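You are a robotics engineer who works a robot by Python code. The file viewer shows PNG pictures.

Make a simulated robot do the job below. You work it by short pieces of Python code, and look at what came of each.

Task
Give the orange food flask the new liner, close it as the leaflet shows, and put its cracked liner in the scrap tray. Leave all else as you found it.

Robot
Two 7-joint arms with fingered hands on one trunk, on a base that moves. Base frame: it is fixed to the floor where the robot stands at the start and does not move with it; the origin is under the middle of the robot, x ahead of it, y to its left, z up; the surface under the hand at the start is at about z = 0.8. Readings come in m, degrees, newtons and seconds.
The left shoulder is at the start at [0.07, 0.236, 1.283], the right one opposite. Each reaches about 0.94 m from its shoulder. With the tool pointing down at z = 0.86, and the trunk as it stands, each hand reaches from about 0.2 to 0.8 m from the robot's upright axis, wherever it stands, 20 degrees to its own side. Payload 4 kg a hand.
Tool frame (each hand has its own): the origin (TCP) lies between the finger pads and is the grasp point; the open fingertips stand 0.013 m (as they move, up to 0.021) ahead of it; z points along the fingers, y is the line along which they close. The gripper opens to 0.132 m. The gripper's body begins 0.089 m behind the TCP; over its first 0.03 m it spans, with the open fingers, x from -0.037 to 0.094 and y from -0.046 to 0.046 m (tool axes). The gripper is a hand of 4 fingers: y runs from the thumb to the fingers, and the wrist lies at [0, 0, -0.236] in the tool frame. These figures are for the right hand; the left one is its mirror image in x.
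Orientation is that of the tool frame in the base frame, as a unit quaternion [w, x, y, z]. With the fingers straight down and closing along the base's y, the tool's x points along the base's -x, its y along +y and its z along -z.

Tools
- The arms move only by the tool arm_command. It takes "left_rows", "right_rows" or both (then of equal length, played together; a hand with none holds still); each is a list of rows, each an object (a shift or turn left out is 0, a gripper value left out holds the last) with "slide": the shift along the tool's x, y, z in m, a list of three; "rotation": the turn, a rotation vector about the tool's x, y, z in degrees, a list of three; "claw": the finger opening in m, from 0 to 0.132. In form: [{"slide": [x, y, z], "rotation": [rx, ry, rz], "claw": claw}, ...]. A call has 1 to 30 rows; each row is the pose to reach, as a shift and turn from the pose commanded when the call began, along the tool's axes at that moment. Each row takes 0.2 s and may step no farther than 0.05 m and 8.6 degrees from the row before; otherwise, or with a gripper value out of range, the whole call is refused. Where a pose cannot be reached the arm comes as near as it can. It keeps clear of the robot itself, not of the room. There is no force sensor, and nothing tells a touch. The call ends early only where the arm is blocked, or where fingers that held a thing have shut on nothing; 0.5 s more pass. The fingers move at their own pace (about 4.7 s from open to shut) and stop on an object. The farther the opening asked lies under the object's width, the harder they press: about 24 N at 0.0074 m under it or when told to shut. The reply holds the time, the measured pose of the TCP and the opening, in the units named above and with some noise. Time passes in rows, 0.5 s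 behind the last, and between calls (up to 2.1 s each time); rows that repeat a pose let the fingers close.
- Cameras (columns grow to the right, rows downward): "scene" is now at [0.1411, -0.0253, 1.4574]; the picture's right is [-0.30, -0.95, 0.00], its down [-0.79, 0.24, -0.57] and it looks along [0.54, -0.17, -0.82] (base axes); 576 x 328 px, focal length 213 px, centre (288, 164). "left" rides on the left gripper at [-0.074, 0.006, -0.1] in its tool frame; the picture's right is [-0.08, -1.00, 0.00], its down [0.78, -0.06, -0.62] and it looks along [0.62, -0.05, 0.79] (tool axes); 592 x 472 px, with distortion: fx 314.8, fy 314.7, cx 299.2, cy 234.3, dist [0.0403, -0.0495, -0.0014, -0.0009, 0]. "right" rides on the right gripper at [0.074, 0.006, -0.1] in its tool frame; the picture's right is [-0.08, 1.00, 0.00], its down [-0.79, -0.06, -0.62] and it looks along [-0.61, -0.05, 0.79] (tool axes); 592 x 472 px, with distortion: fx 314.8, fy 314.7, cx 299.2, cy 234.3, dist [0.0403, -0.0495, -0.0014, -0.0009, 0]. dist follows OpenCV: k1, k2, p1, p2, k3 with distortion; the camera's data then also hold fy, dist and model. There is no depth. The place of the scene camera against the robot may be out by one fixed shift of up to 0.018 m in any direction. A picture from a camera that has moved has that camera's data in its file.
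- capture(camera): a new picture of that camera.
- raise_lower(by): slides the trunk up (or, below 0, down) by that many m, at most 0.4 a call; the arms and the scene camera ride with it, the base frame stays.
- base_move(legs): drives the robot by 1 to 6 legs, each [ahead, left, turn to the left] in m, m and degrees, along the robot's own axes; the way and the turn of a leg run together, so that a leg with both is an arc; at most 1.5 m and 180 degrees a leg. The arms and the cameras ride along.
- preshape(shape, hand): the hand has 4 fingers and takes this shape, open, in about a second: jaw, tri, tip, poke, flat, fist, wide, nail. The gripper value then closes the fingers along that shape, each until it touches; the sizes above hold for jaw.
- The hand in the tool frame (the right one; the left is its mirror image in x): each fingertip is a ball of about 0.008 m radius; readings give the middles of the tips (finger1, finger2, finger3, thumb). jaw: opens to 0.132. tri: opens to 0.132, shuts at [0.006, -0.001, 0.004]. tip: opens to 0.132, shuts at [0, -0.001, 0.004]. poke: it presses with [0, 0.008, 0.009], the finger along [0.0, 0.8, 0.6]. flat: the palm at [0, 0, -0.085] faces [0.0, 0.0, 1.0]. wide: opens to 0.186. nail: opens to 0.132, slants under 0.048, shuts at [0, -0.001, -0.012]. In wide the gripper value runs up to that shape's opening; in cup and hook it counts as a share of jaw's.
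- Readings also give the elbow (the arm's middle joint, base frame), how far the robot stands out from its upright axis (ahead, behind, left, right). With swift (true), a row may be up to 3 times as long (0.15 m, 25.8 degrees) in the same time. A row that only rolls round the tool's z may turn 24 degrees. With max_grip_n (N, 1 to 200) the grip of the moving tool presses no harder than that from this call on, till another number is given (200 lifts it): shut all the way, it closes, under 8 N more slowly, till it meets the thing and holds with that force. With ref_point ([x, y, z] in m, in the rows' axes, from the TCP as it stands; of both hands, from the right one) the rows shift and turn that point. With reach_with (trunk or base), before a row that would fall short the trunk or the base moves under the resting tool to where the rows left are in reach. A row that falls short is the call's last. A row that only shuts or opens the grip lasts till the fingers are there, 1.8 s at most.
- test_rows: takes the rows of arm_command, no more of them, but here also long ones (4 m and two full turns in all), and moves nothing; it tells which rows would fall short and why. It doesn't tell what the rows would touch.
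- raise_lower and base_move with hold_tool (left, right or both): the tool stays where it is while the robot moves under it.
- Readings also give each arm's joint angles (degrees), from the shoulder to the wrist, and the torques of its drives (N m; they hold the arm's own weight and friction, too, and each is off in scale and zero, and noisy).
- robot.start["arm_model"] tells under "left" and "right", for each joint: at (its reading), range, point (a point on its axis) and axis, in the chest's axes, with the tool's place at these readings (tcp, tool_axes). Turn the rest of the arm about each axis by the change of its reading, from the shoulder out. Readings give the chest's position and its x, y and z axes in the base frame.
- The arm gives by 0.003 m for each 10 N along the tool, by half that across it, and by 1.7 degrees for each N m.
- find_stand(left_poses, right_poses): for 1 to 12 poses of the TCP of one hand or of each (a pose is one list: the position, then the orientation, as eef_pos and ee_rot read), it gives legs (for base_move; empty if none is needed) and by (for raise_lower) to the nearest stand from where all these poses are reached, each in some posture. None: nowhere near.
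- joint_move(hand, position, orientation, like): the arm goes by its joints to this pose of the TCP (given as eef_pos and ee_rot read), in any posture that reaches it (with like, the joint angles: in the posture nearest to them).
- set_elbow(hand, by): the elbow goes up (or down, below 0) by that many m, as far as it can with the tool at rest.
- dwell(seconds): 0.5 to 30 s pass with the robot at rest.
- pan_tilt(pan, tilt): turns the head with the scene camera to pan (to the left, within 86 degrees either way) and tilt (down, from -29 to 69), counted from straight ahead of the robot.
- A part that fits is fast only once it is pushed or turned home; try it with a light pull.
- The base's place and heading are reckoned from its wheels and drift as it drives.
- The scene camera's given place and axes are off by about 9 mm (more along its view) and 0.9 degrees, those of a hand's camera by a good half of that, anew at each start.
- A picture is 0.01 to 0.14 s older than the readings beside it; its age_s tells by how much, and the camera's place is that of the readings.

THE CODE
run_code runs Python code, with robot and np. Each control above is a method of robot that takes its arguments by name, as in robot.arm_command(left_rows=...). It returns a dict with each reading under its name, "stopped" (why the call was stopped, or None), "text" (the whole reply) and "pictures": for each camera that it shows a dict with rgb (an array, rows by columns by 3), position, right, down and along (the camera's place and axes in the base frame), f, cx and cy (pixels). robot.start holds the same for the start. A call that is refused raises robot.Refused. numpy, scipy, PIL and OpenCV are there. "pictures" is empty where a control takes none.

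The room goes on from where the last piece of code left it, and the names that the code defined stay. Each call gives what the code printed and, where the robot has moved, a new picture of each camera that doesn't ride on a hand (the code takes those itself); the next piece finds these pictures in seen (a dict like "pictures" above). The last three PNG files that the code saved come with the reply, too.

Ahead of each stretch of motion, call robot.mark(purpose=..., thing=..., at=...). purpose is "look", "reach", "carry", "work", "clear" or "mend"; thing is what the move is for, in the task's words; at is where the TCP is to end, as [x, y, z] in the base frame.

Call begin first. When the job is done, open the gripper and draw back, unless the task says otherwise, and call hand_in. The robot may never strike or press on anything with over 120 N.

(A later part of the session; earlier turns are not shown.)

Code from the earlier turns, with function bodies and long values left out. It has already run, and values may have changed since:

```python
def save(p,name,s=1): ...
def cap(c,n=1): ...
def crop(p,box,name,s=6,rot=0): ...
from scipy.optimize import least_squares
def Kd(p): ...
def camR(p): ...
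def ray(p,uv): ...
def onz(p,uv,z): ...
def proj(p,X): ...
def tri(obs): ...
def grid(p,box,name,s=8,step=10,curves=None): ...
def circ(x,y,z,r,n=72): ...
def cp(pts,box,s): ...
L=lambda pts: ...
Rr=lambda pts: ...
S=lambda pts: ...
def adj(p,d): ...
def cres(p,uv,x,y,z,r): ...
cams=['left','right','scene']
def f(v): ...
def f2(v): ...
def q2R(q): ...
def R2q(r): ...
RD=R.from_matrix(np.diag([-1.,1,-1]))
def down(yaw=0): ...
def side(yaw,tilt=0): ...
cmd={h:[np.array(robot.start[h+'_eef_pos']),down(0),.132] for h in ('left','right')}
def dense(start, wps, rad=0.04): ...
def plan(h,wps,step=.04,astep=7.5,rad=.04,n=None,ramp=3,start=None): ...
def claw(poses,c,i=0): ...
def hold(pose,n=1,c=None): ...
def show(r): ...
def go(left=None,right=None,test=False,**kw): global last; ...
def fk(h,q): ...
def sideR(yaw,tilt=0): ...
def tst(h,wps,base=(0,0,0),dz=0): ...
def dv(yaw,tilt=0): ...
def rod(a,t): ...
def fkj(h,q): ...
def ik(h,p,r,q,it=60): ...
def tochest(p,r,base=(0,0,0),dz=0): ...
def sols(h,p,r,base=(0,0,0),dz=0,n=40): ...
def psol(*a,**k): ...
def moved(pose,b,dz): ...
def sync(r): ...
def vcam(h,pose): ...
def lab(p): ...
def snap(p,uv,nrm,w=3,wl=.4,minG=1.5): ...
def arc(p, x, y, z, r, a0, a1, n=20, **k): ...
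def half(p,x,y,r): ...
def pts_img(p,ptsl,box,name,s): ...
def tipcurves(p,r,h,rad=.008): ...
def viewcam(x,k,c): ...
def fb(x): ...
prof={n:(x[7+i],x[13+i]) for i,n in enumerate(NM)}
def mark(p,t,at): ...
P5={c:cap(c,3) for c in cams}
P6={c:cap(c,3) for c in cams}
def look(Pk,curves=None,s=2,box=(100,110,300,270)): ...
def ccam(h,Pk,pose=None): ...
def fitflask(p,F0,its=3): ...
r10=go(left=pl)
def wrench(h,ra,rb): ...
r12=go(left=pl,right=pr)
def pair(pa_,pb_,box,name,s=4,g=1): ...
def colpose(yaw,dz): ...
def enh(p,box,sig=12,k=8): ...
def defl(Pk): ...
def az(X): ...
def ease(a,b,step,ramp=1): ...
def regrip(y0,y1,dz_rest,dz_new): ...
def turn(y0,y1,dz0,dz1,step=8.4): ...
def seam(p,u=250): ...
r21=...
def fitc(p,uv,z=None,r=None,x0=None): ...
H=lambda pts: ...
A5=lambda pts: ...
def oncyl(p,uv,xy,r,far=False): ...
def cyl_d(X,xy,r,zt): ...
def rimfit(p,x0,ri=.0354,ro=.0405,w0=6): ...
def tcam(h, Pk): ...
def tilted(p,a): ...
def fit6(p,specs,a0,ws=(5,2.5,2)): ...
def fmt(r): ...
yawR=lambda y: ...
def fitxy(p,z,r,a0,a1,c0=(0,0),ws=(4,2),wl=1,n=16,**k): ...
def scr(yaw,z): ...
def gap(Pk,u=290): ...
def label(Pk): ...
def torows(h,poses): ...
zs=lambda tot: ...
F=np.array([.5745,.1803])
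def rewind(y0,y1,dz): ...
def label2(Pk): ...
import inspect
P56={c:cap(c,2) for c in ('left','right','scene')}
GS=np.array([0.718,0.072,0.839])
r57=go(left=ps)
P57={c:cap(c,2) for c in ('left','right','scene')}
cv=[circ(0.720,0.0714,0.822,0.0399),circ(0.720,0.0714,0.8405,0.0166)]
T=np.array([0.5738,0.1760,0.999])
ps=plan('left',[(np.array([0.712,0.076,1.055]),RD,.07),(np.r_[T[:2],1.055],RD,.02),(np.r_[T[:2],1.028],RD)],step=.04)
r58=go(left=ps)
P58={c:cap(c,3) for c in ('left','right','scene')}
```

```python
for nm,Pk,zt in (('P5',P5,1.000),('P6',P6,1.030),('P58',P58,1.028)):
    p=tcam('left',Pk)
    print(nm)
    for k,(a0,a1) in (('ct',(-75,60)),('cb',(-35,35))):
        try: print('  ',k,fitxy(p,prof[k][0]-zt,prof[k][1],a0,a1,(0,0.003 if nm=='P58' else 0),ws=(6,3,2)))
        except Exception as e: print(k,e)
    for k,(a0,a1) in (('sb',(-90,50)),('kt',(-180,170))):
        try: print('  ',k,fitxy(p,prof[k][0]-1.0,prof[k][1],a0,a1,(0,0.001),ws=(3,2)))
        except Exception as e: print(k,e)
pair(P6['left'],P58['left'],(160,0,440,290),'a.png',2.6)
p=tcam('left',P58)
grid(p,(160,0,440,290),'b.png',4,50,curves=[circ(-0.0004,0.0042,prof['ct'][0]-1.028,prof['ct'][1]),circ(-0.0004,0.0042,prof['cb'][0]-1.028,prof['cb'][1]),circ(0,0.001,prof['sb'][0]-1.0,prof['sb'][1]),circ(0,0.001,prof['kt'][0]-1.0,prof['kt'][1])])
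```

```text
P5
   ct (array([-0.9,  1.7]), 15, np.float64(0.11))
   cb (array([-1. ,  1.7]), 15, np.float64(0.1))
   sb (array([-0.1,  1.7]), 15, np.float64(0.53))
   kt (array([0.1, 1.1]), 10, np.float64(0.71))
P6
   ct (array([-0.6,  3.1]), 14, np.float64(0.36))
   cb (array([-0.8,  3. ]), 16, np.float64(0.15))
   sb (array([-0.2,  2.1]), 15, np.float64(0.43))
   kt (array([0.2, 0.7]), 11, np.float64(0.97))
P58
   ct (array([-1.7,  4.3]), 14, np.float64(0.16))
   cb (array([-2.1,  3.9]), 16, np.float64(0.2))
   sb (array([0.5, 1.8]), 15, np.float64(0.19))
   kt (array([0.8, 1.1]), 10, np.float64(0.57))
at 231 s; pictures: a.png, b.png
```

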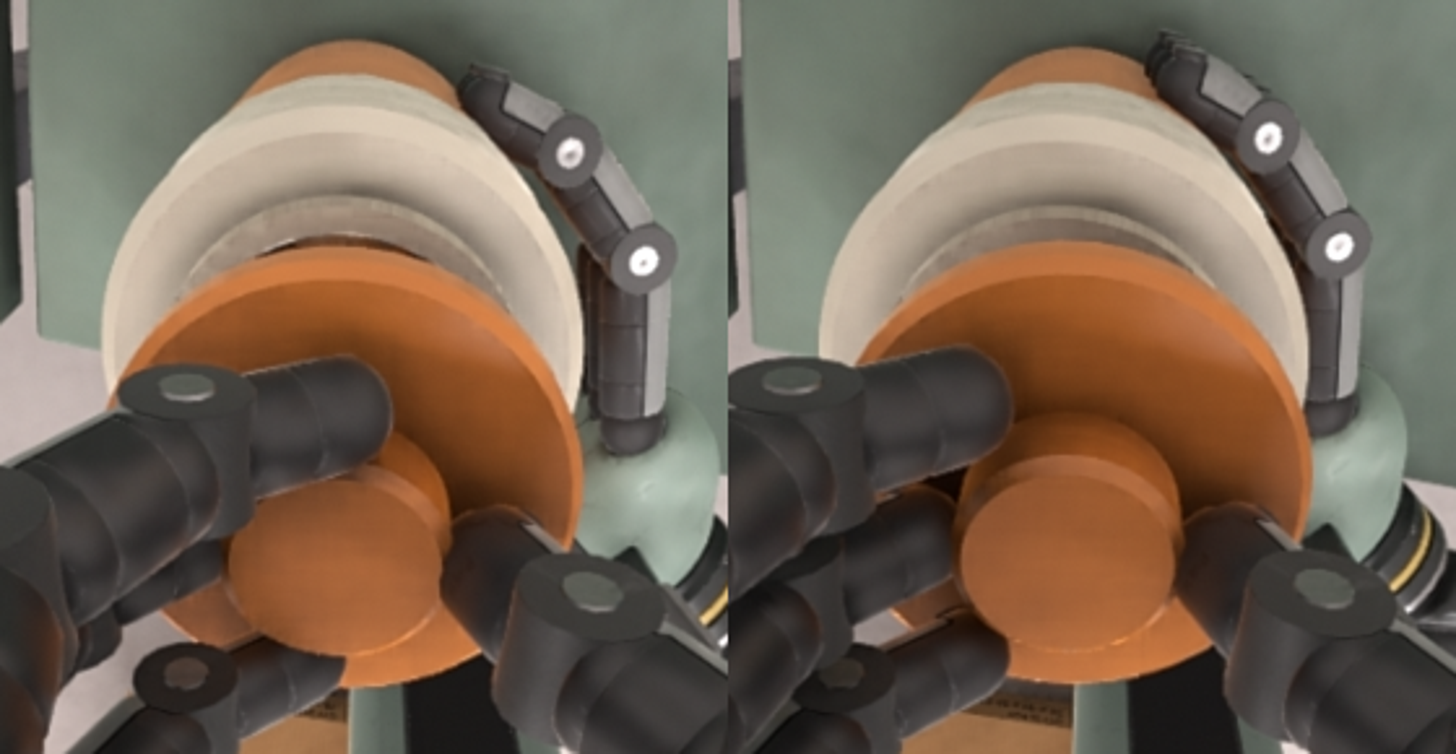

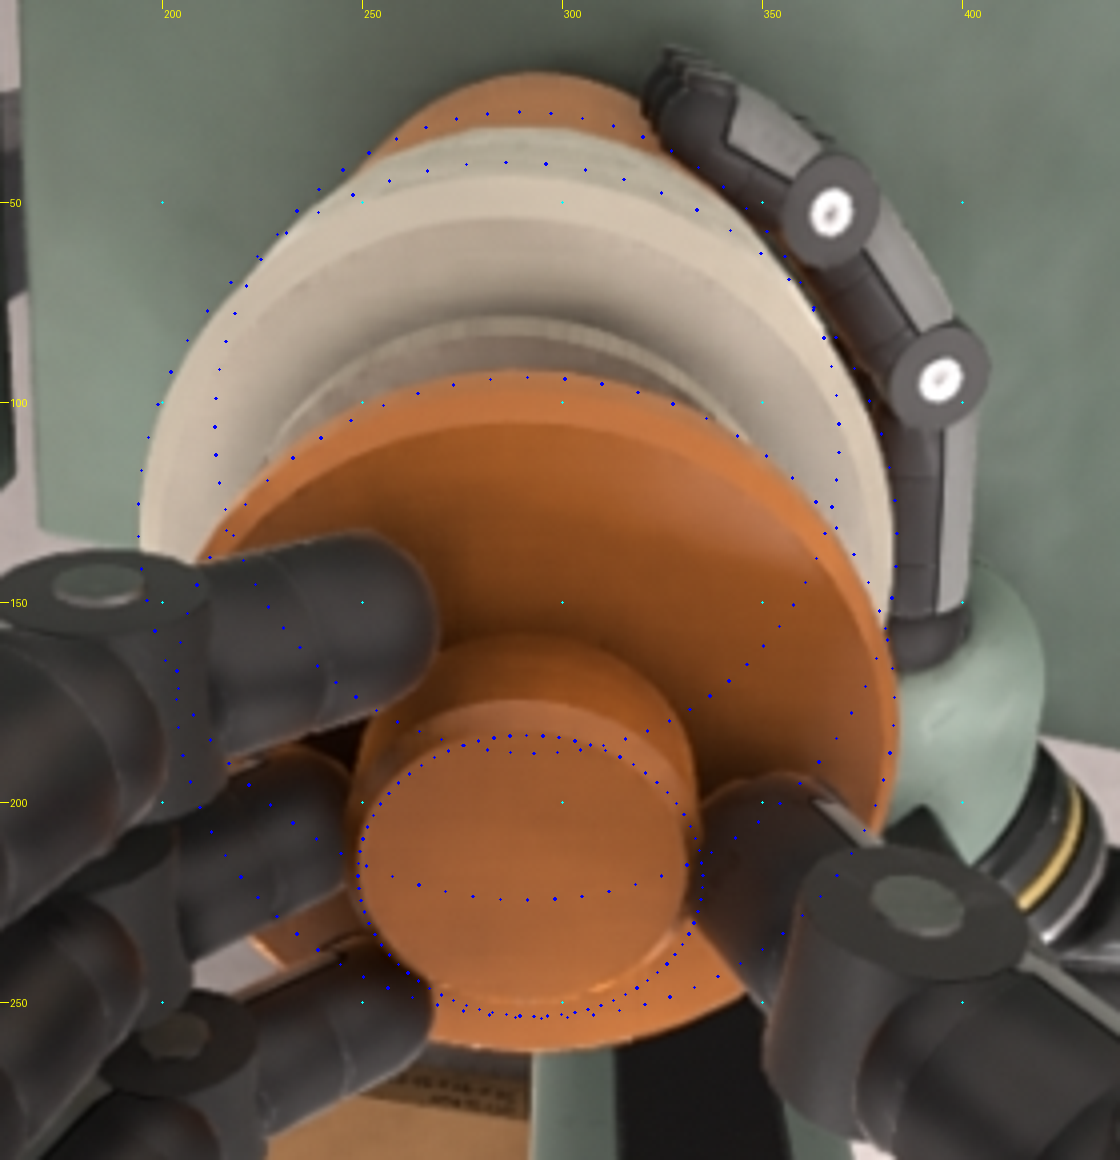

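```python
T=np.array([0.5726,0.1785,0.9965])
mark('carry','stopper of the flask',T)
zs=[1.024,1.018,1.012,1.007,1.003,1.000,0.998,0.9965]
ps=[[np.r_[T[:2],z],RD,None] for z in zs]
ps[0][0][:2]=(T[:2]*.7+cmd['left'][0][:2]*.3)
r59=go(left=ps)
print(wrench('left',[r10,r12,r21],r59)); print(wrench('left',[r58],r59))
P59={c:cap(c,3) for c in ('left','right','scene')}
for nm,Pk,zt in (('P5',P5,1.000),('P59',P59,1.000)):
    p=tcam('left',Pk)
    print(nm)
    for k,(a0,a1) in (('ct',(-75,60)),('cb',(-35,35))):
        try: print('  ',k,fitxy(p,prof[k][0]-zt,prof[k][1],a0,a1,(0,0.001),ws=(6,3,2)))
        except Exception as e: print(k,e)
    for k,(a0,a1) in (('sb',(-90,50)),('kt',(-180,170))):
        try: print('  ',k,fitxy(p,prof[k][0]-1.0,prof[k][1],a0,a1,(0,0.001),ws=(3,2)))
        except Exception as e: print(k,e)
pair(P5['left'],P59['left'],(160,0,440,290),'a.png',2.6)
pair(P5['scene'],P59['scene'],(160,160,240,240),'b.png',8)
```

```text
8 rows; 
t 232.9 stopped None chest [0.078, 0.035, 1.3633]
left [0.5738, 0.1774, 0.999] err mm [ 1.2 -1.1  2.5] deg [ 0.2 -0.5  0. ] open 0.0266
   q [101.9, 29.5, -115.5, 106.0, -68.4, 4.1, -104.9] tq [16.38, -1.79, 4.28, -0.22, -0.53, 0.0, 0.18]
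   tips [[-0.0234, 0.018, 0.004], [-0.0002, 0.0242, 0.0059], [0.0229, 0.0174, 0.0047], [-0.0004, -0.0224, 0.0036]]
right [0.5787, 0.1873, 0.8641] err mm [-0.8  1.6 -1.1] deg [ 0.1 -0.2  0. ] open 0.0921
   q [24.9, 12.6, -92.0, 65.1, 40.7, 15.6, 132.8] tq [10.89, -2.77, 4.79, 5.27, 2.28, 1.01, 0.06]
   tips [[0.0234, 0.0548, 0.0046], [0.0001, 0.0553, 0.0047], [-0.022, 0.0548, 0.0044], [-0.0002, -0.0555, 0.0043]]
(array([  0.2,   0.6, -10. ]), array([ 0.43,  0.02,  0.29, -0.04,  0.  , -0.  , -0.  ]), array([-4.07, -0.74, -3.24, -0.3 , -0.18,  0.07,  0.04]))
(array([-0.6,  1.3, -9.6]), array([ 0.43,  0.02,  0.29, -0.04,  0.  , -0.  , -0.  ]), array([-4.16, -0.54, -3.5 ,  0.27, -0.46,  0.11, -0.08]))
P5
   ct (array([-0.9,  1.8]), 15, np.float64(0.1))
   cb (array([-1. ,  1.7]), 15, np.float64(0.11))
   sb (array([-0.1,  1.7]), 15, np.float64(0.53))
   kt (array([0.1, 1.1]), 10, np.float64(0.71))
P59
   ct (array([-0.4,  1.8]), 14, np.float64(0.05))
   cb (array([-0.9,  1.5]), 16, np.float64(0.2))
   sb (array([0.5, 1.7]), 15, np.float64(0.61))
   kt (array([0.3, 1.5]), 11, np.float64(0.39))
at 233 s; pictures: scene, a.png, b.png
```

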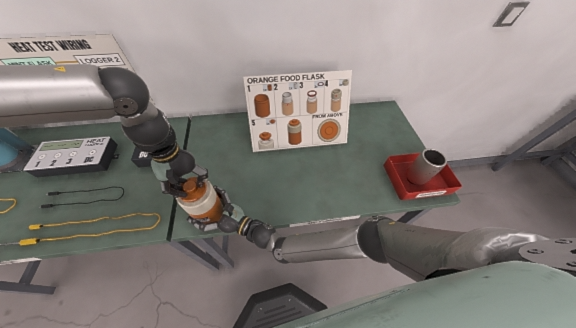

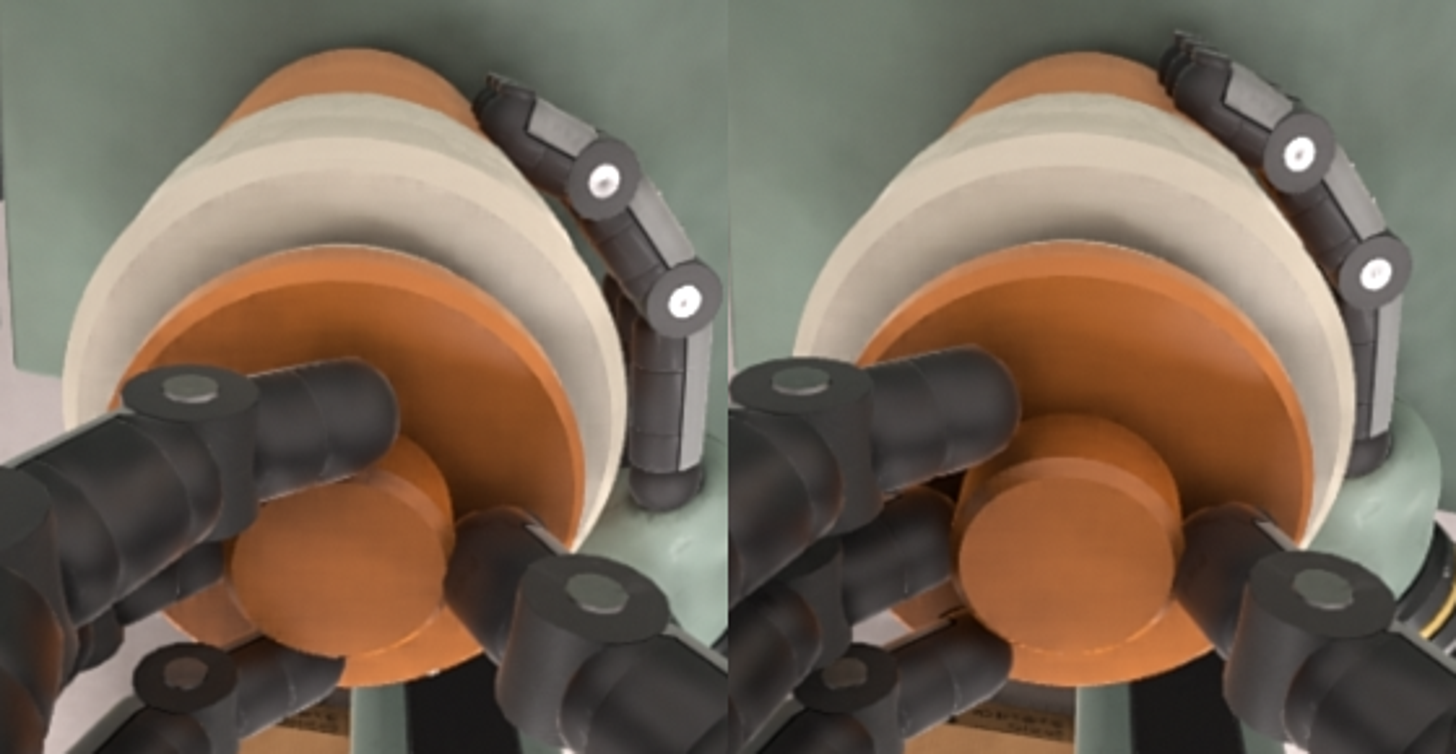

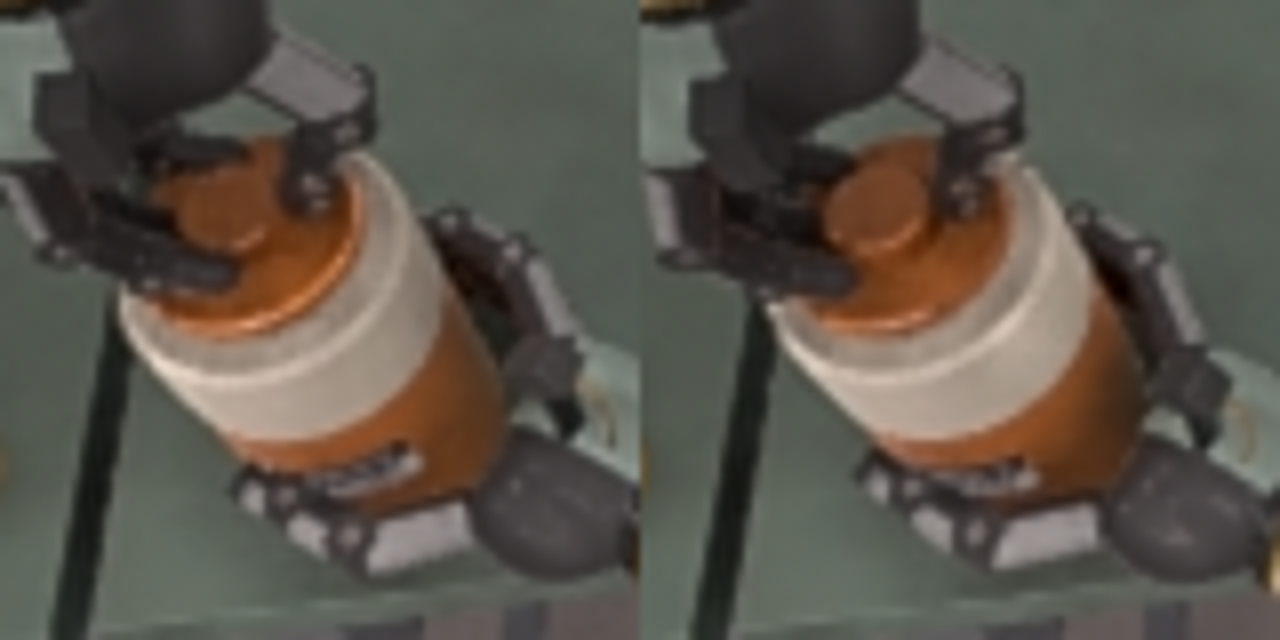

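```python
def fz(p,z,r,rng,c0):
    a=np.array([c0[0],c0[1],z])
    for w in (3,2,1.5):
        uv=np.concatenate([arc(p,a[0],a[1],a[2],r,a0,a1,int((a1-a0)/3),w=w,wl=1) for a0,a1 in rng])
        s=least_squares(lambda a:cres(p,uv,a[0],a[1],a[2],r),a,loss='cauchy',f_scale=.3,x_scale=.001);a=s.x
    return (a*1e3).round(2),len(uv),np.median(abs(s.fun)).round(2)
import cv2
def ecc(pa,pb,mask,mode=cv2.MOTION_AFFINE):
    f=lambda p:cv2.GaussianBlur(cv2.cvtColor(p['rgb'],cv2.COLOR_RGB2GRAY).astype(np.float32),(0,0),.8)
    W=np.eye(2,3,dtype=np.float32)
    cc,W=cv2.findTransformECC(f(pa),f(pb),W,mode,(3,200,1e-6),mask.astype(np.uint8),1)
    return cc,W
for nm,Pk in (('P5',P5),('P59',P59)):
    p=tcam('left',Pk)
    print(nm,'collar',fz(p,prof['ct'][0]-1,prof['ct'][1],[(-80,80)],(-.0006,.0017)))
    print(nm,'stopper',fz(p,prof['so'][0]-1,prof['so'][1],[(-95,-55),(55,62),(-185,-140)],(0,.0017)),fz(p,prof['so'][0]-1,prof['so'][1],[(55,95),(-62,-55),(140,185)],(0,.0017)))
pair(P5['left'],P59['left'],(250,70,340,120),'a.png',8)
pair(P5['scene'],P59['scene'],(175,170,220,215),'b.png',14)
```

```text
P5 collar (array([ -0.86,   1.75, -38.86]), 47, np.float64(0.1))
P5 stopper (array([ -0.6 ,   1.84, -17.1 ]), 29, np.float64(0.1)) (array([ -0.53,   1.85, -17.15]), 15, np.float64(0.17))
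P59 collar (array([ -0.41,   1.76, -39.15]), 44, np.float64(0.09))
P59 stopper (array([  0.04,   1.99, -16.7 ]), 29, np.float64(0.1)) (array([  0.1 ,   1.95, -16.7 ]), 12, np.float64(0.11))
at 233 s; pictures: a.png, b.png
```

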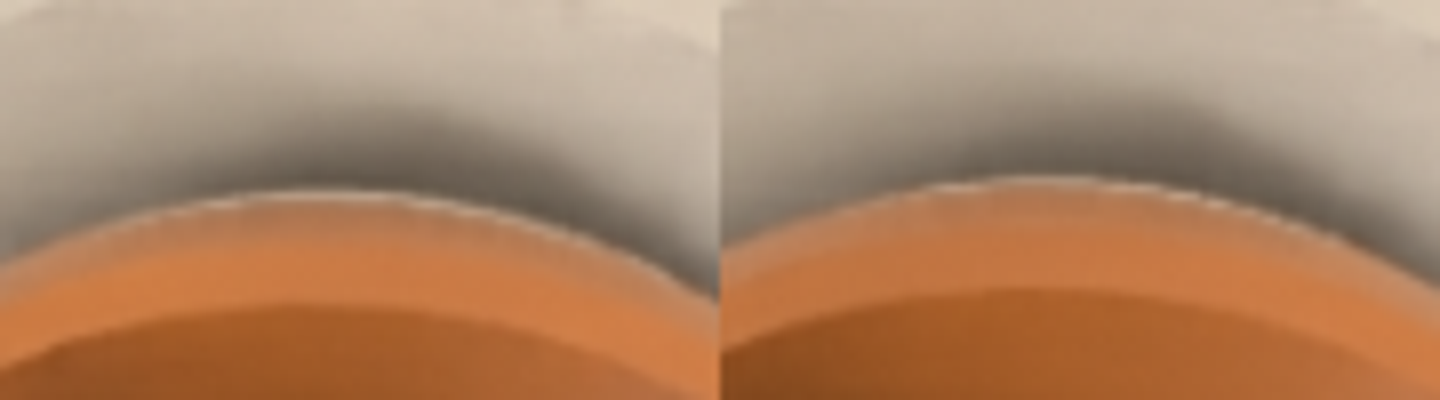

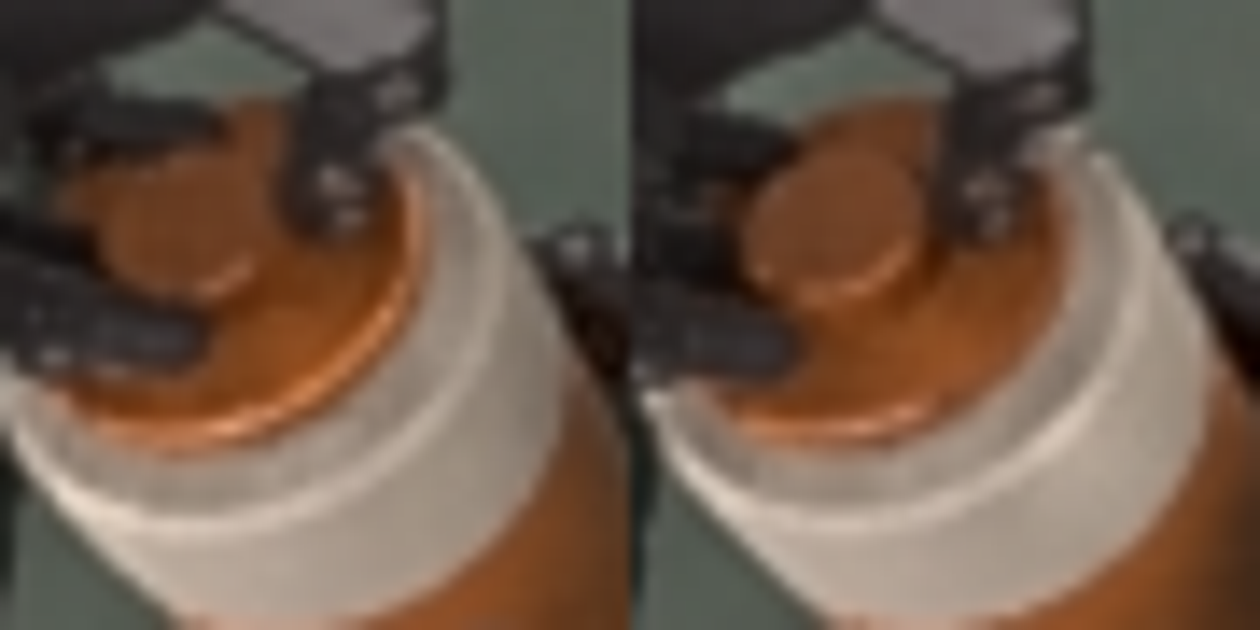

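```python
T=np.array([0.5726,0.1785,0.991])
mark('work','stopper of the flask',T)
ps=[[np.r_[T[:2],z],RD,None] for z in (0.995,0.993,0.991)]
r60=go(left=ps)
print(wrench('left',[r10,r12,r21],r60))
P60={c:cap(c,3) for c in ('left','right','scene')}
def depth(Pk):
    p=tcam('left',Pk)
    a=fz(p,prof['ct'][0]-1,prof['ct'][1],[(-80,80)],(-.0006,.0017));b=fz(p,prof['so'][0]-1,prof['so'][1],[(-95,-55),(55,62),(-185,-140)],(0,.0017))
    print(a,b,b[0]-a[0])
for Pk in (P5,P59,P60): depth(Pk)
pair(P59['left'],P60['left'],(160,0,440,290),'a.png',2.6)
pair(P5['left'],P60['left'],(250,70,340,120),'b.png',8)
```

```text
3 rows; 
t 233.8 stopped None chest [0.0774, 0.0336, 1.3633]
left [0.5737, 0.1775, 0.999] err mm [ 1.1 -1.   8. ] deg [ 0.2 -0.6  0.1] open 0.0264
   q [101.7, 29.3, -115.5, 105.7, -68.3, 4.1, -105.0] tq [11.26, -0.93, 1.69, -0.31, -0.02, -0.22, 0.13]
   tips [[-0.0234, 0.018, 0.004], [-0.0005, 0.0262, 0.0046], [0.0229, 0.0174, 0.0047], [0.0004, -0.0225, 0.003]]
right [0.5787, 0.1872, 0.8642] err mm [-0.8  1.5 -1. ] deg [ 0.  -0.1 -0.1] open 0.0923
   q [24.9, 12.5, -91.9, 64.9, 40.6, 15.7, 133.0] tq [10.88, -4.83, 5.04, 5.54, 2.34, 1.45, 0.03]
   tips [[0.0234, 0.0548, 0.0046], [0.0001, 0.0553, 0.0047], [-0.022, 0.0548, 0.0044], [-0.0002, -0.0555, 0.0043]]
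(array([  1.8,  -0.5, -22.2]), array([ 0.43,  0.02,  0.29, -0.04,  0.  , -0.  , -0.  ]), array([-9.19,  0.12, -5.83, -0.39,  0.33, -0.15, -0.01]))
(array([ -0.86,   1.75, -38.86]), 47, np.float64(0.1)) (array([ -0.6 ,   1.84, -17.1 ]), 29, np.float64(0.1)) [ 0.26  0.09 21.76]
(array([ -0.41,   1.76, -39.15]), 44, np.float64(0.09)) (array([  0.04,   1.99, -16.7 ]), 29, np.float64(0.1)) [ 0.45  0.23 22.45]
(array([ -0.51,   2.38, -38.84]), 44, np.float64(0.08)) (array([ -0.12,   2.51, -16.54]), 29, np.float64(0.1)) [ 0.39  0.13 22.3 ]
at 234 s; pictures: scene, a.png, b.png
```

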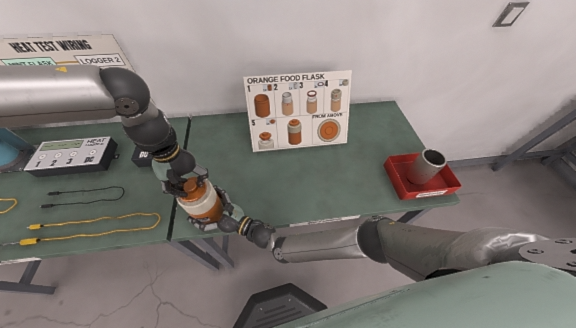

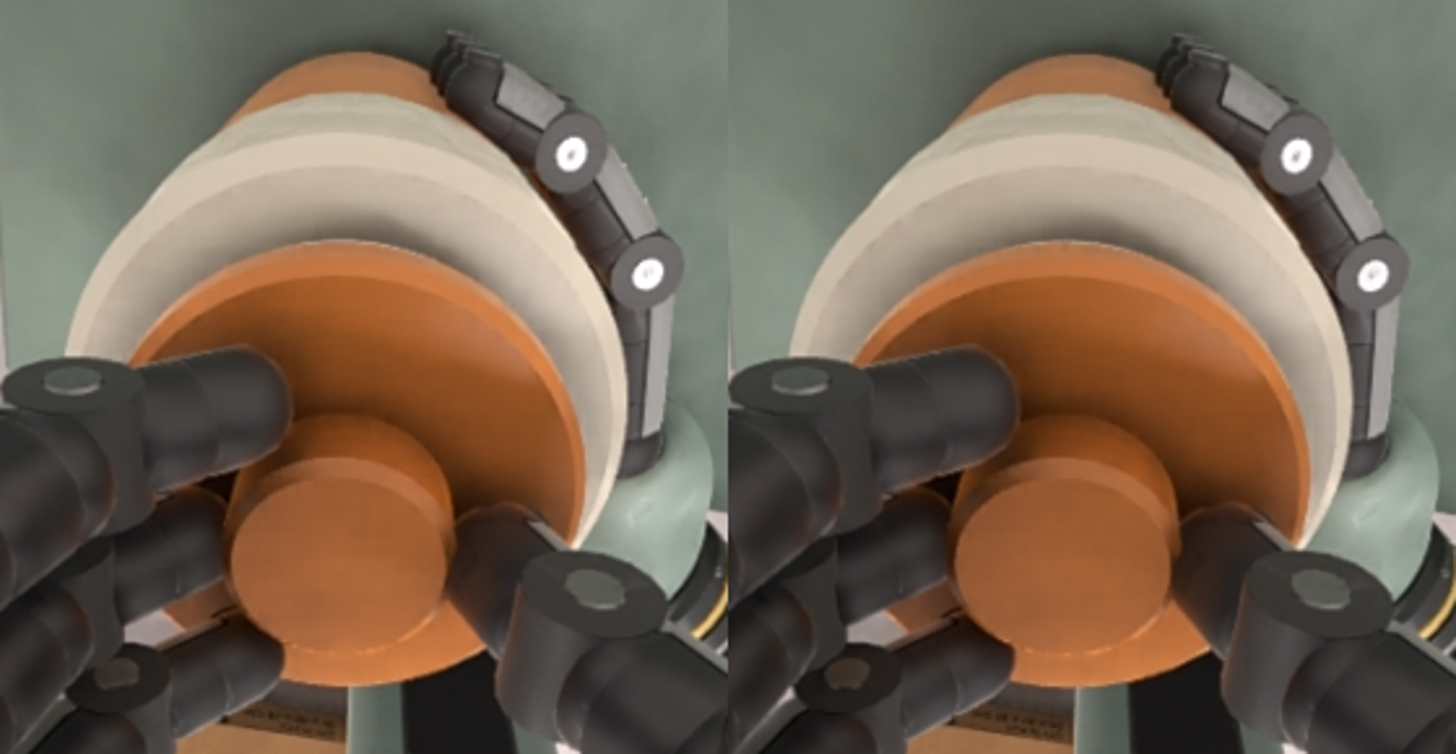

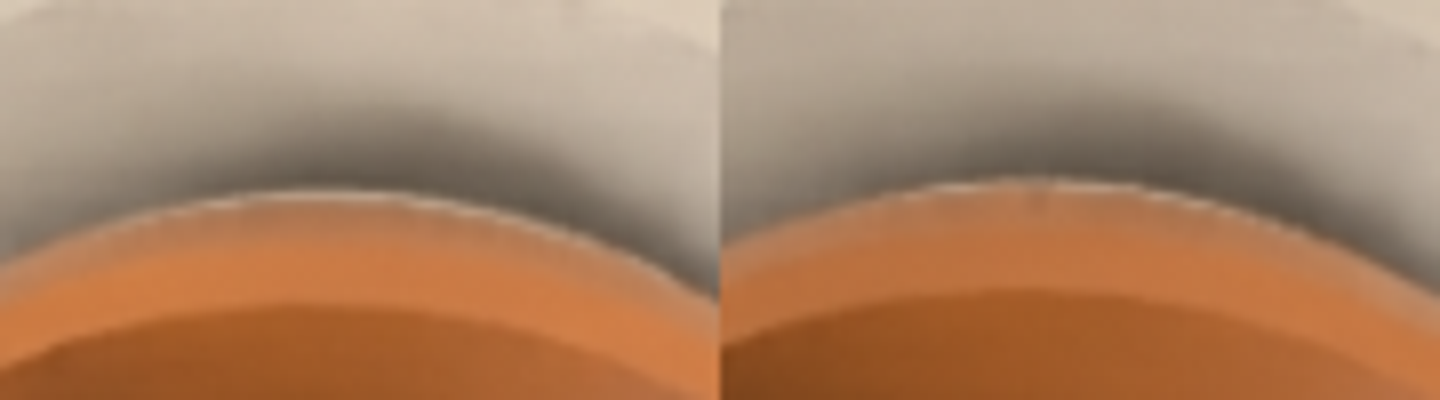

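```python
T=np.array([0.5726,0.1785,1.0008])
mark('work','stopper of the flask',T)
ps=[[np.r_[T[:2],z],RD,None] for z in (0.995,0.9985,1.0008)]
r61=go(left=ps)
print(wrench('left',[r10,r12,r21],r61))
rs=[robot.capture(camera='left') for i in range(4)]
try:
    for r in rs: print(wrench('left',[r10,r12,r21],r)[0], r['left_eef_pos'])
except Exception as e: print(e)
P61={c:cap(c,3) for c in ('left','right','scene')}
for Pk in (P5,P59,P60,P61): depth(Pk)
pair(P60['left'],P61['left'],(160,0,440,290),'a.png',2.6)
pair(P60['left'],P61['left'],(250,70,340,120),'b.png',8)
```

```text
3 rows; 
t 234.9 stopped None chest [0.0788, 0.0343, 1.3636]
left [0.5735, 0.1783, 1.0006] err mm [ 0.9 -0.2 -0.2] deg [ 0.1 -0.1  0.1] open 0.0258
   q [102.0, 29.5, -115.4, 106.1, -68.7, 4.3, -104.8] tq [19.46, -0.32, 6.16, 0.15, -0.58, -0.11, 0.19]
   tips [[-0.0233, 0.0165, 0.0035], [0.0001, 0.0258, 0.0064], [0.0234, 0.017, 0.0044], [-0.0001, -0.0216, 0.0036]]
right [0.5787, 0.1877, 0.8644] err mm [-0.8  2.  -0.8] deg [-0.2 -0.2 -0.1] open 0.0918
   q [25.0, 12.7, -92.1, 65.4, 40.7, 15.4, 132.6] tq [11.19, -2.6, 4.99, 4.68, 2.58, 0.93, 0.19]
   tips [[0.0234, 0.0548, 0.0046], [0.0001, 0.0553, 0.0047], [-0.022, 0.0548, 0.0044], [-0.0002, -0.0555, 0.0043]]
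(array([ 0. ,  0.9, -2.9]), array([ 0.43,  0.02,  0.29, -0.04, -0.  , -0.  , -0.  ]), array([-0.99,  0.73, -1.36,  0.07, -0.23, -0.04,  0.05]))
'left_joint angles'
(array([ -0.86,   1.75, -38.86]), 47, np.float64(0.1)) (array([ -0.6 ,   1.84, -17.1 ]), 29, np.float64(0.1)) [ 0.26  0.09 21.76]
(array([ -0.41,   1.76, -39.15]), 44, np.float64(0.09)) (array([  0.04,   1.99, -16.7 ]), 29, np.float64(0.1)) [ 0.45  0.23 22.45]
(array([ -0.51,   2.38, -38.84]), 44, np.float64(0.08)) (array([ -0.12,   2.51, -16.54]), 29, np.float64(0.1)) [ 0.39  0.13 22.3 ]
(array([ -0.31,   2.11, -39.45]), 45, np.float64(0.1)) (array([  0.11,   2.5 , -17.23]), 30, np.float64(0.11)) [ 0.42  0.39 22.22]
at 235 s; pictures: scene, a.png, b.png
```

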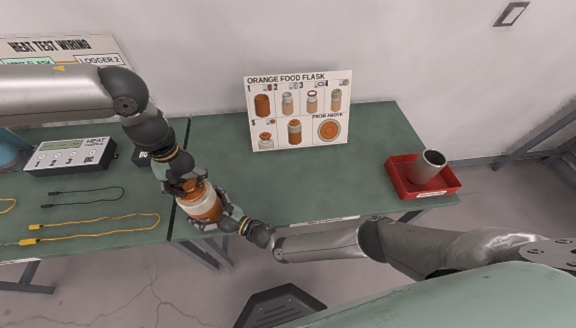

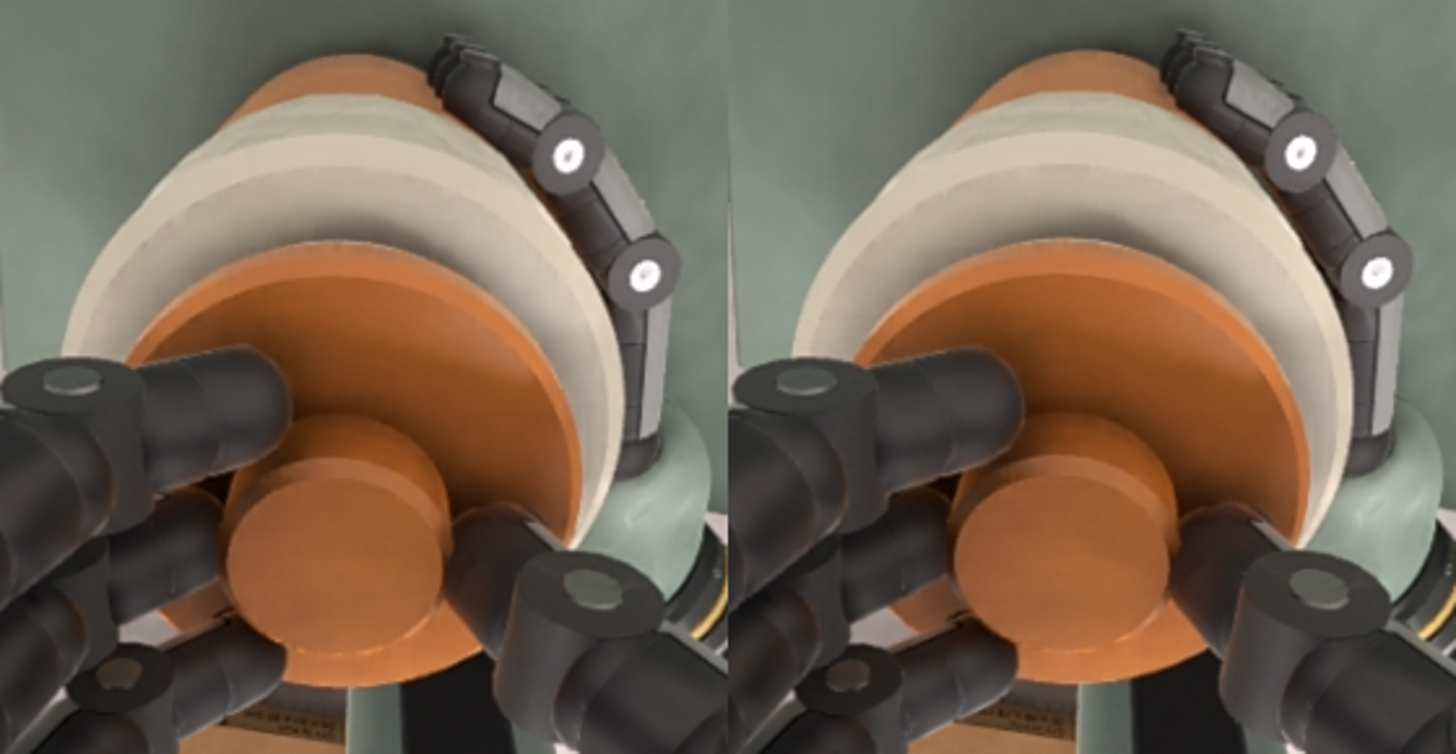

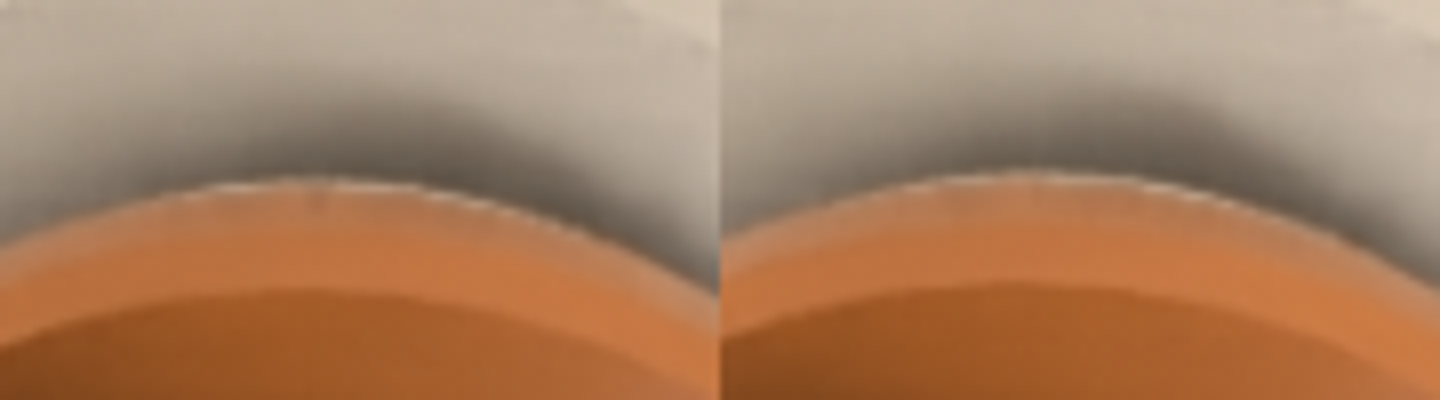

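```python
T=np.array([0.5726,0.1785,1.0032])
mark('work','stopper of the flask',T)
ps=[[np.r_[T[:2],z],RD,None] for z in (1.002,1.0032)]
r62=go(left=ps)
print(wrench('left',[r10,r12,r21],r62))
P62={c:cap(c,3) for c in ('left','right','scene')}
for Pk in (P5,P60,P61,P62): depth(Pk)
pair(P60['left'],P62['left'],(160,0,440,290),'a.png',2.6)
pair(P60['left'],P62['left'],(250,70,340,120),'b.png',8)
```

```text
2 rows; 
t 235.7 stopped None chest [0.0792, 0.0346, 1.3635]
left [0.5726, 0.1785, 1.0014] err mm [ 0.   0.  -1.8] deg [ 0.1 -0.1  0.1] open 0.0256
   q [103.0, 29.3, -116.5, 106.3, -67.8, 4.9, -104.5] tq [21.6, -0.33, 8.27, -0.69, -0.44, 0.11, 0.14]
   tips [[-0.0226, 0.0179, 0.0046], [0.0001, 0.0258, 0.0064], [0.0229, 0.0185, 0.0045], [-0.0001, -0.0229, 0.0044]]
right [0.5789, 0.1878, 0.8646] err mm [-0.6  2.1 -0.6] deg [-0.1 -0.3  0. ] open 0.0918
   q [25.0, 12.8, -92.1, 65.5, 40.7, 15.4, 132.6] tq [11.44, -1.55, 4.7, 4.42, 2.18, 0.48, 0.18]
   tips [[0.0234, 0.0548, 0.0046], [0.0001, 0.0553, 0.0047], [-0.022, 0.0548, 0.0044], [-0.0002, -0.0555, 0.0043]]
(array([-0.2,  0.4,  3.3]), array([ 0.43,  0.02,  0.29, -0.04, -0.  , -0.  , -0.  ]), array([ 1.15,  0.72,  0.75, -0.77, -0.09,  0.18,  0.  ]))
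(array([ -0.86,   1.75, -38.86]), 47, np.float64(0.1)) (array([ -0.6 ,   1.84, -17.1 ]), 29, np.float64(0.1)) [ 0.26  0.09 21.76]
(array([ -0.51,   2.38, -38.84]), 44, np.float64(0.08)) (array([ -0.12,   2.51, -16.54]), 29, np.float64(0.1)) [ 0.39  0.13 22.3 ]
(array([ -0.31,   2.11, -39.45]), 45, np.float64(0.1)) (array([  0.11,   2.5 , -17.23]), 30, np.float64(0.11)) [ 0.42  0.39 22.22]
(array([ -0.29,   1.76, -40.37]), 46, np.float64(0.11)) (array([ -1.2 ,   1.56, -19.56]), 29, np.float64(0.12)) [-0.91 -0.2  20.81]
at 236 s; pictures: scene, a.png, b.png
```

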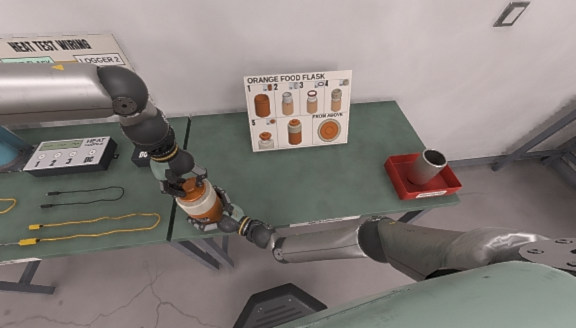

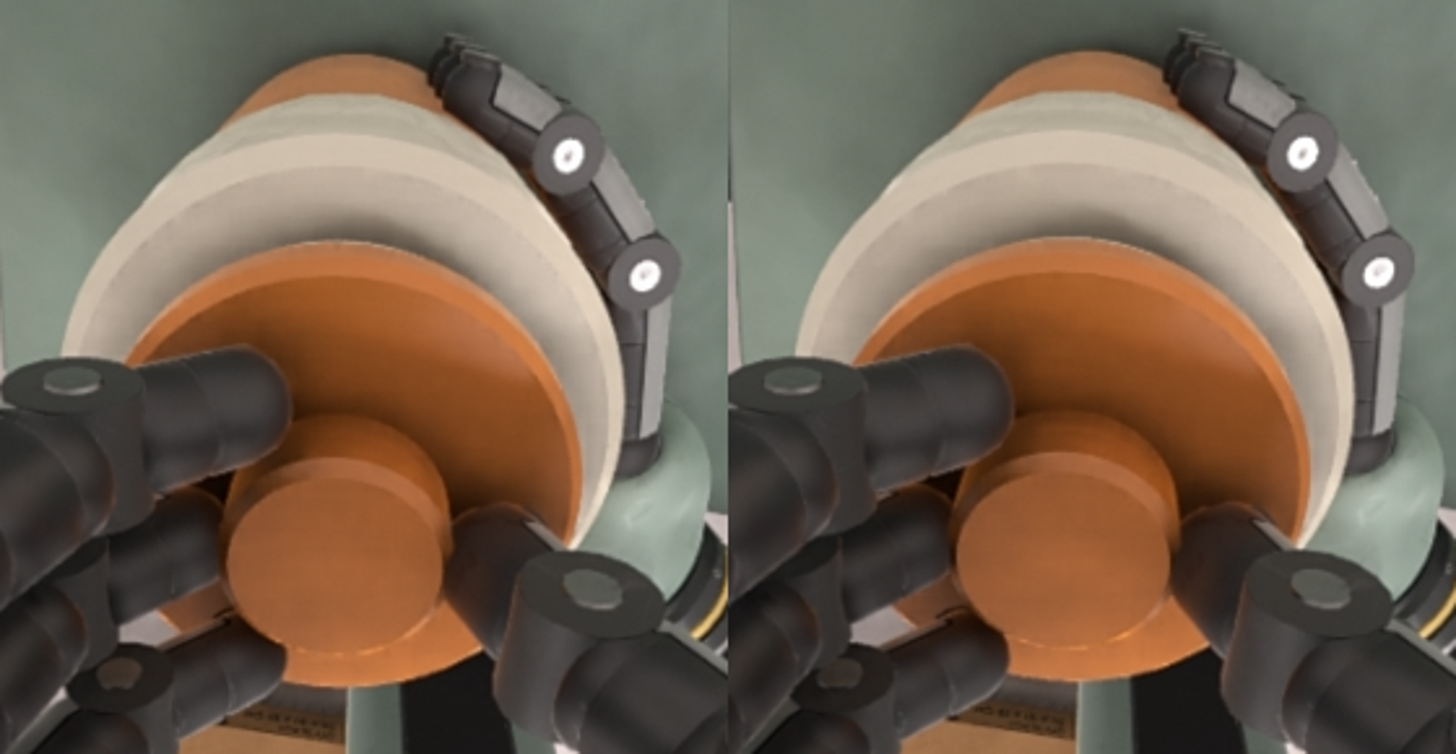

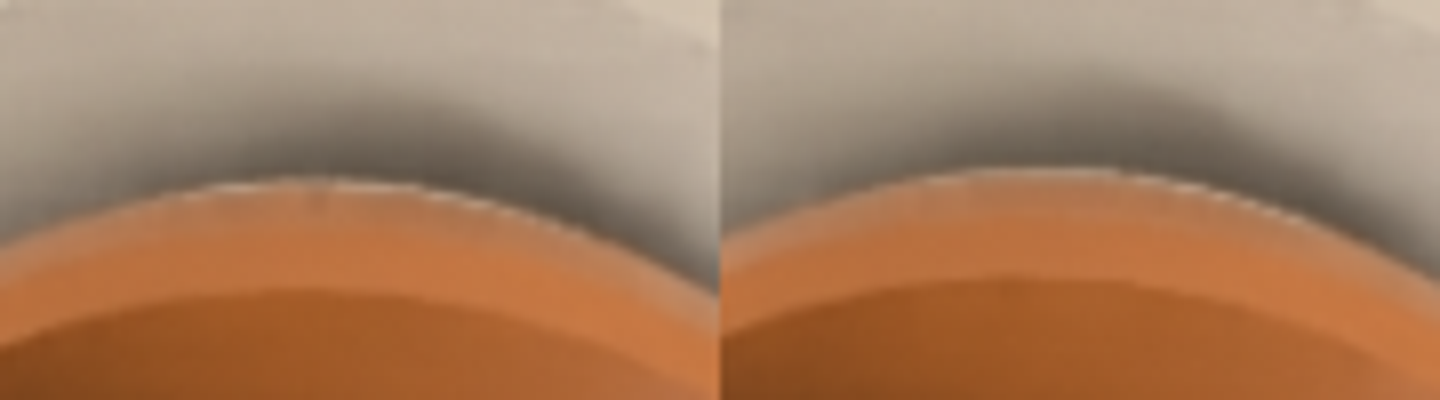

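```python
from scipy.ndimage import map_coordinates, gaussian_filter1d
def edge(p,u0,u1,v0,v1,sg):
    g=p['rgb'].astype(float).mean(2)[:,u0:u1].mean(1)
    vv=np.arange(v0,v1,.05);d=sg*map_coordinates(gaussian_filter1d(g,.7,order=1),[vv],order=3)
    return vv[np.argmax(d)].round(2)
for nm,Pk in (('P5',P5),('P58',P58),('P59',P59),('P60',P60),('P61',P61),('P62',P62)):
    p=Pk['left']
    a=edge(p,285,297,100,112,-1);b=edge(p,285,297,86,96,1);c=edge(p,285,297,58,68,-1);k=edge(p,287,295,168,178,1);far=edge(p,296,304,256,270,-1)
    q=tcam('left',Pk)
    print(nm,'stopper chamfer',a,'neck',b,'shoulder',c,'diff',round(a-b,2),round(a-c,2),'knob',k,round(k-c,2),'far',far,round(far-c,2), fz(q,prof['so'][0]-1.001,prof['so'][1],[(55,95),(-62,-55),(140,185)],(0,.0017))[0])
print(defl(P62) if callable(defl) else None)
```

```text
P5 stopper chamfer 107.7 neck 93.1 shoulder 64.55 diff 14.6 43.15 knob 177.95 113.4 far 263.7 199.15 [ -0.54   1.84 -17.15]
P58 stopper chamfer 105.2 neck 92.15 shoulder 67.95 diff 13.05 37.25 knob 174.45 106.5 far 262.45 194.5 [ -0.83   1.26 -18.31]
P59 stopper chamfer 105.6 neck 91.3 shoulder 63.3 diff 14.3 42.3 knob 175.3 112.0 far 263.55 200.25 [  0.1    1.95 -16.7 ]
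P60 stopper chamfer 105.85 neck 91.9 shoulder 63.45 diff 13.95 42.4 knob 175.5 112.05 far 263.7 200.25 [ -0.08   2.4  -16.55]
P61 stopper chamfer 105.0 neck 90.95 shoulder 62.55 diff 14.05 42.45 knob 174.65 112.1 far 262.6 200.05 [ -0.68   1.95 -18.21]
P62 stopper chamfer 104.25 neck 90.3 shoulder 62.2 diff 13.95 42.05 knob 173.35 111.15 far 261.55 199.35 [  0.15   2.3  -18.11]
left cam defl [ 0.19 -0.15  0.  ] [ 0.5  0.6 -1.6]
right cam defl [-0.28 -0.3  -0.01] [-1.8  3.1 -1.1]
None
at 236 s; pictures: none, as the robot has not moved
```

```python
LE=np.array([0.56,0.30,1.12]);RE=cmd['right'][0]-0.14*np.array(dv(50,0))+np.array([0,0,0.03])
mark('clear','orange food flask',LE)
L0=[np.r_[T[:2],0.9998],RD,None]
R0=[cmd['right'][0].copy(),cmd['right'][1],None]
lp=[L0]+hold(L0,1,0.062)
rp=[R0]+hold(R0,1,0.132)
lp2=plan('left',[(np.r_[T[:2],1.08],RD,.04),(LE,RD)],step=.03,start=L0,n=11)
rp2=plan('right',[(R0[0]-0.09*np.array(dv(50,0)),R0[1],.03),(RE,R0[1])],step=.025,n=11)
go(left=lp+lp2,right=rp+rp2,test=True)
r63=go(left=lp,right=rp)
P63={c:cap(c,2) for c in ('left','right','scene')}
look(P63)
```

```text
13 every row is in reach
left fingertips at the last pose, as now bent (base frame): [[0.583, 0.318, 1.116], [0.56, 0.326, 1.114], [0.537, 0.318, 1.116], [0.56, 0.277, 1.116]]
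right fingertips at the last pose, as now bent (base frame): [[0.533, 0.046, 0.917], [0.534, 0.047, 0.894], [0.535, 0.048, 0.871], [0.449, 0.117, 0.894]]
2 rows; 
t 237.8 stopped None chest [0.0788, 0.0344, 1.3636]
left [0.5726, 0.1785, 0.9985] err mm [ 0.   0.  -1.3] deg [ 0.1 -0.1  0.1] open 0.063
   q [102.7, 29.3, -116.6, 106.3, -67.6, 4.6, -104.5] tq [20.42, -0.72, 7.36, -0.25, -0.13, -0.03, 0.16]
   tips [[-0.0232, 0.0394, 0.005], [0.0005, 0.0391, 0.0048], [0.0231, 0.0395, 0.0055], [0.0, -0.0414, 0.0036]]
right [0.5788, 0.1872, 0.8643] err mm [-0.7  1.5 -0.9] deg [-0.  -0.1  0. ] open 0.1314
   q [25.0, 12.8, -92.1, 65.4, 40.6, 15.4, 132.8] tq [10.34, -4.16, 4.57, 5.22, 1.99, 0.87, 0.06]
   tips [[0.0236, 0.0736, 0.0051], [0.0009, 0.0743, 0.005], [-0.0235, 0.0739, 0.0045], [-0.0002, -0.0758, 0.0049]]
at 238 s; pictures: scene, a.png, b.png, c.png
```

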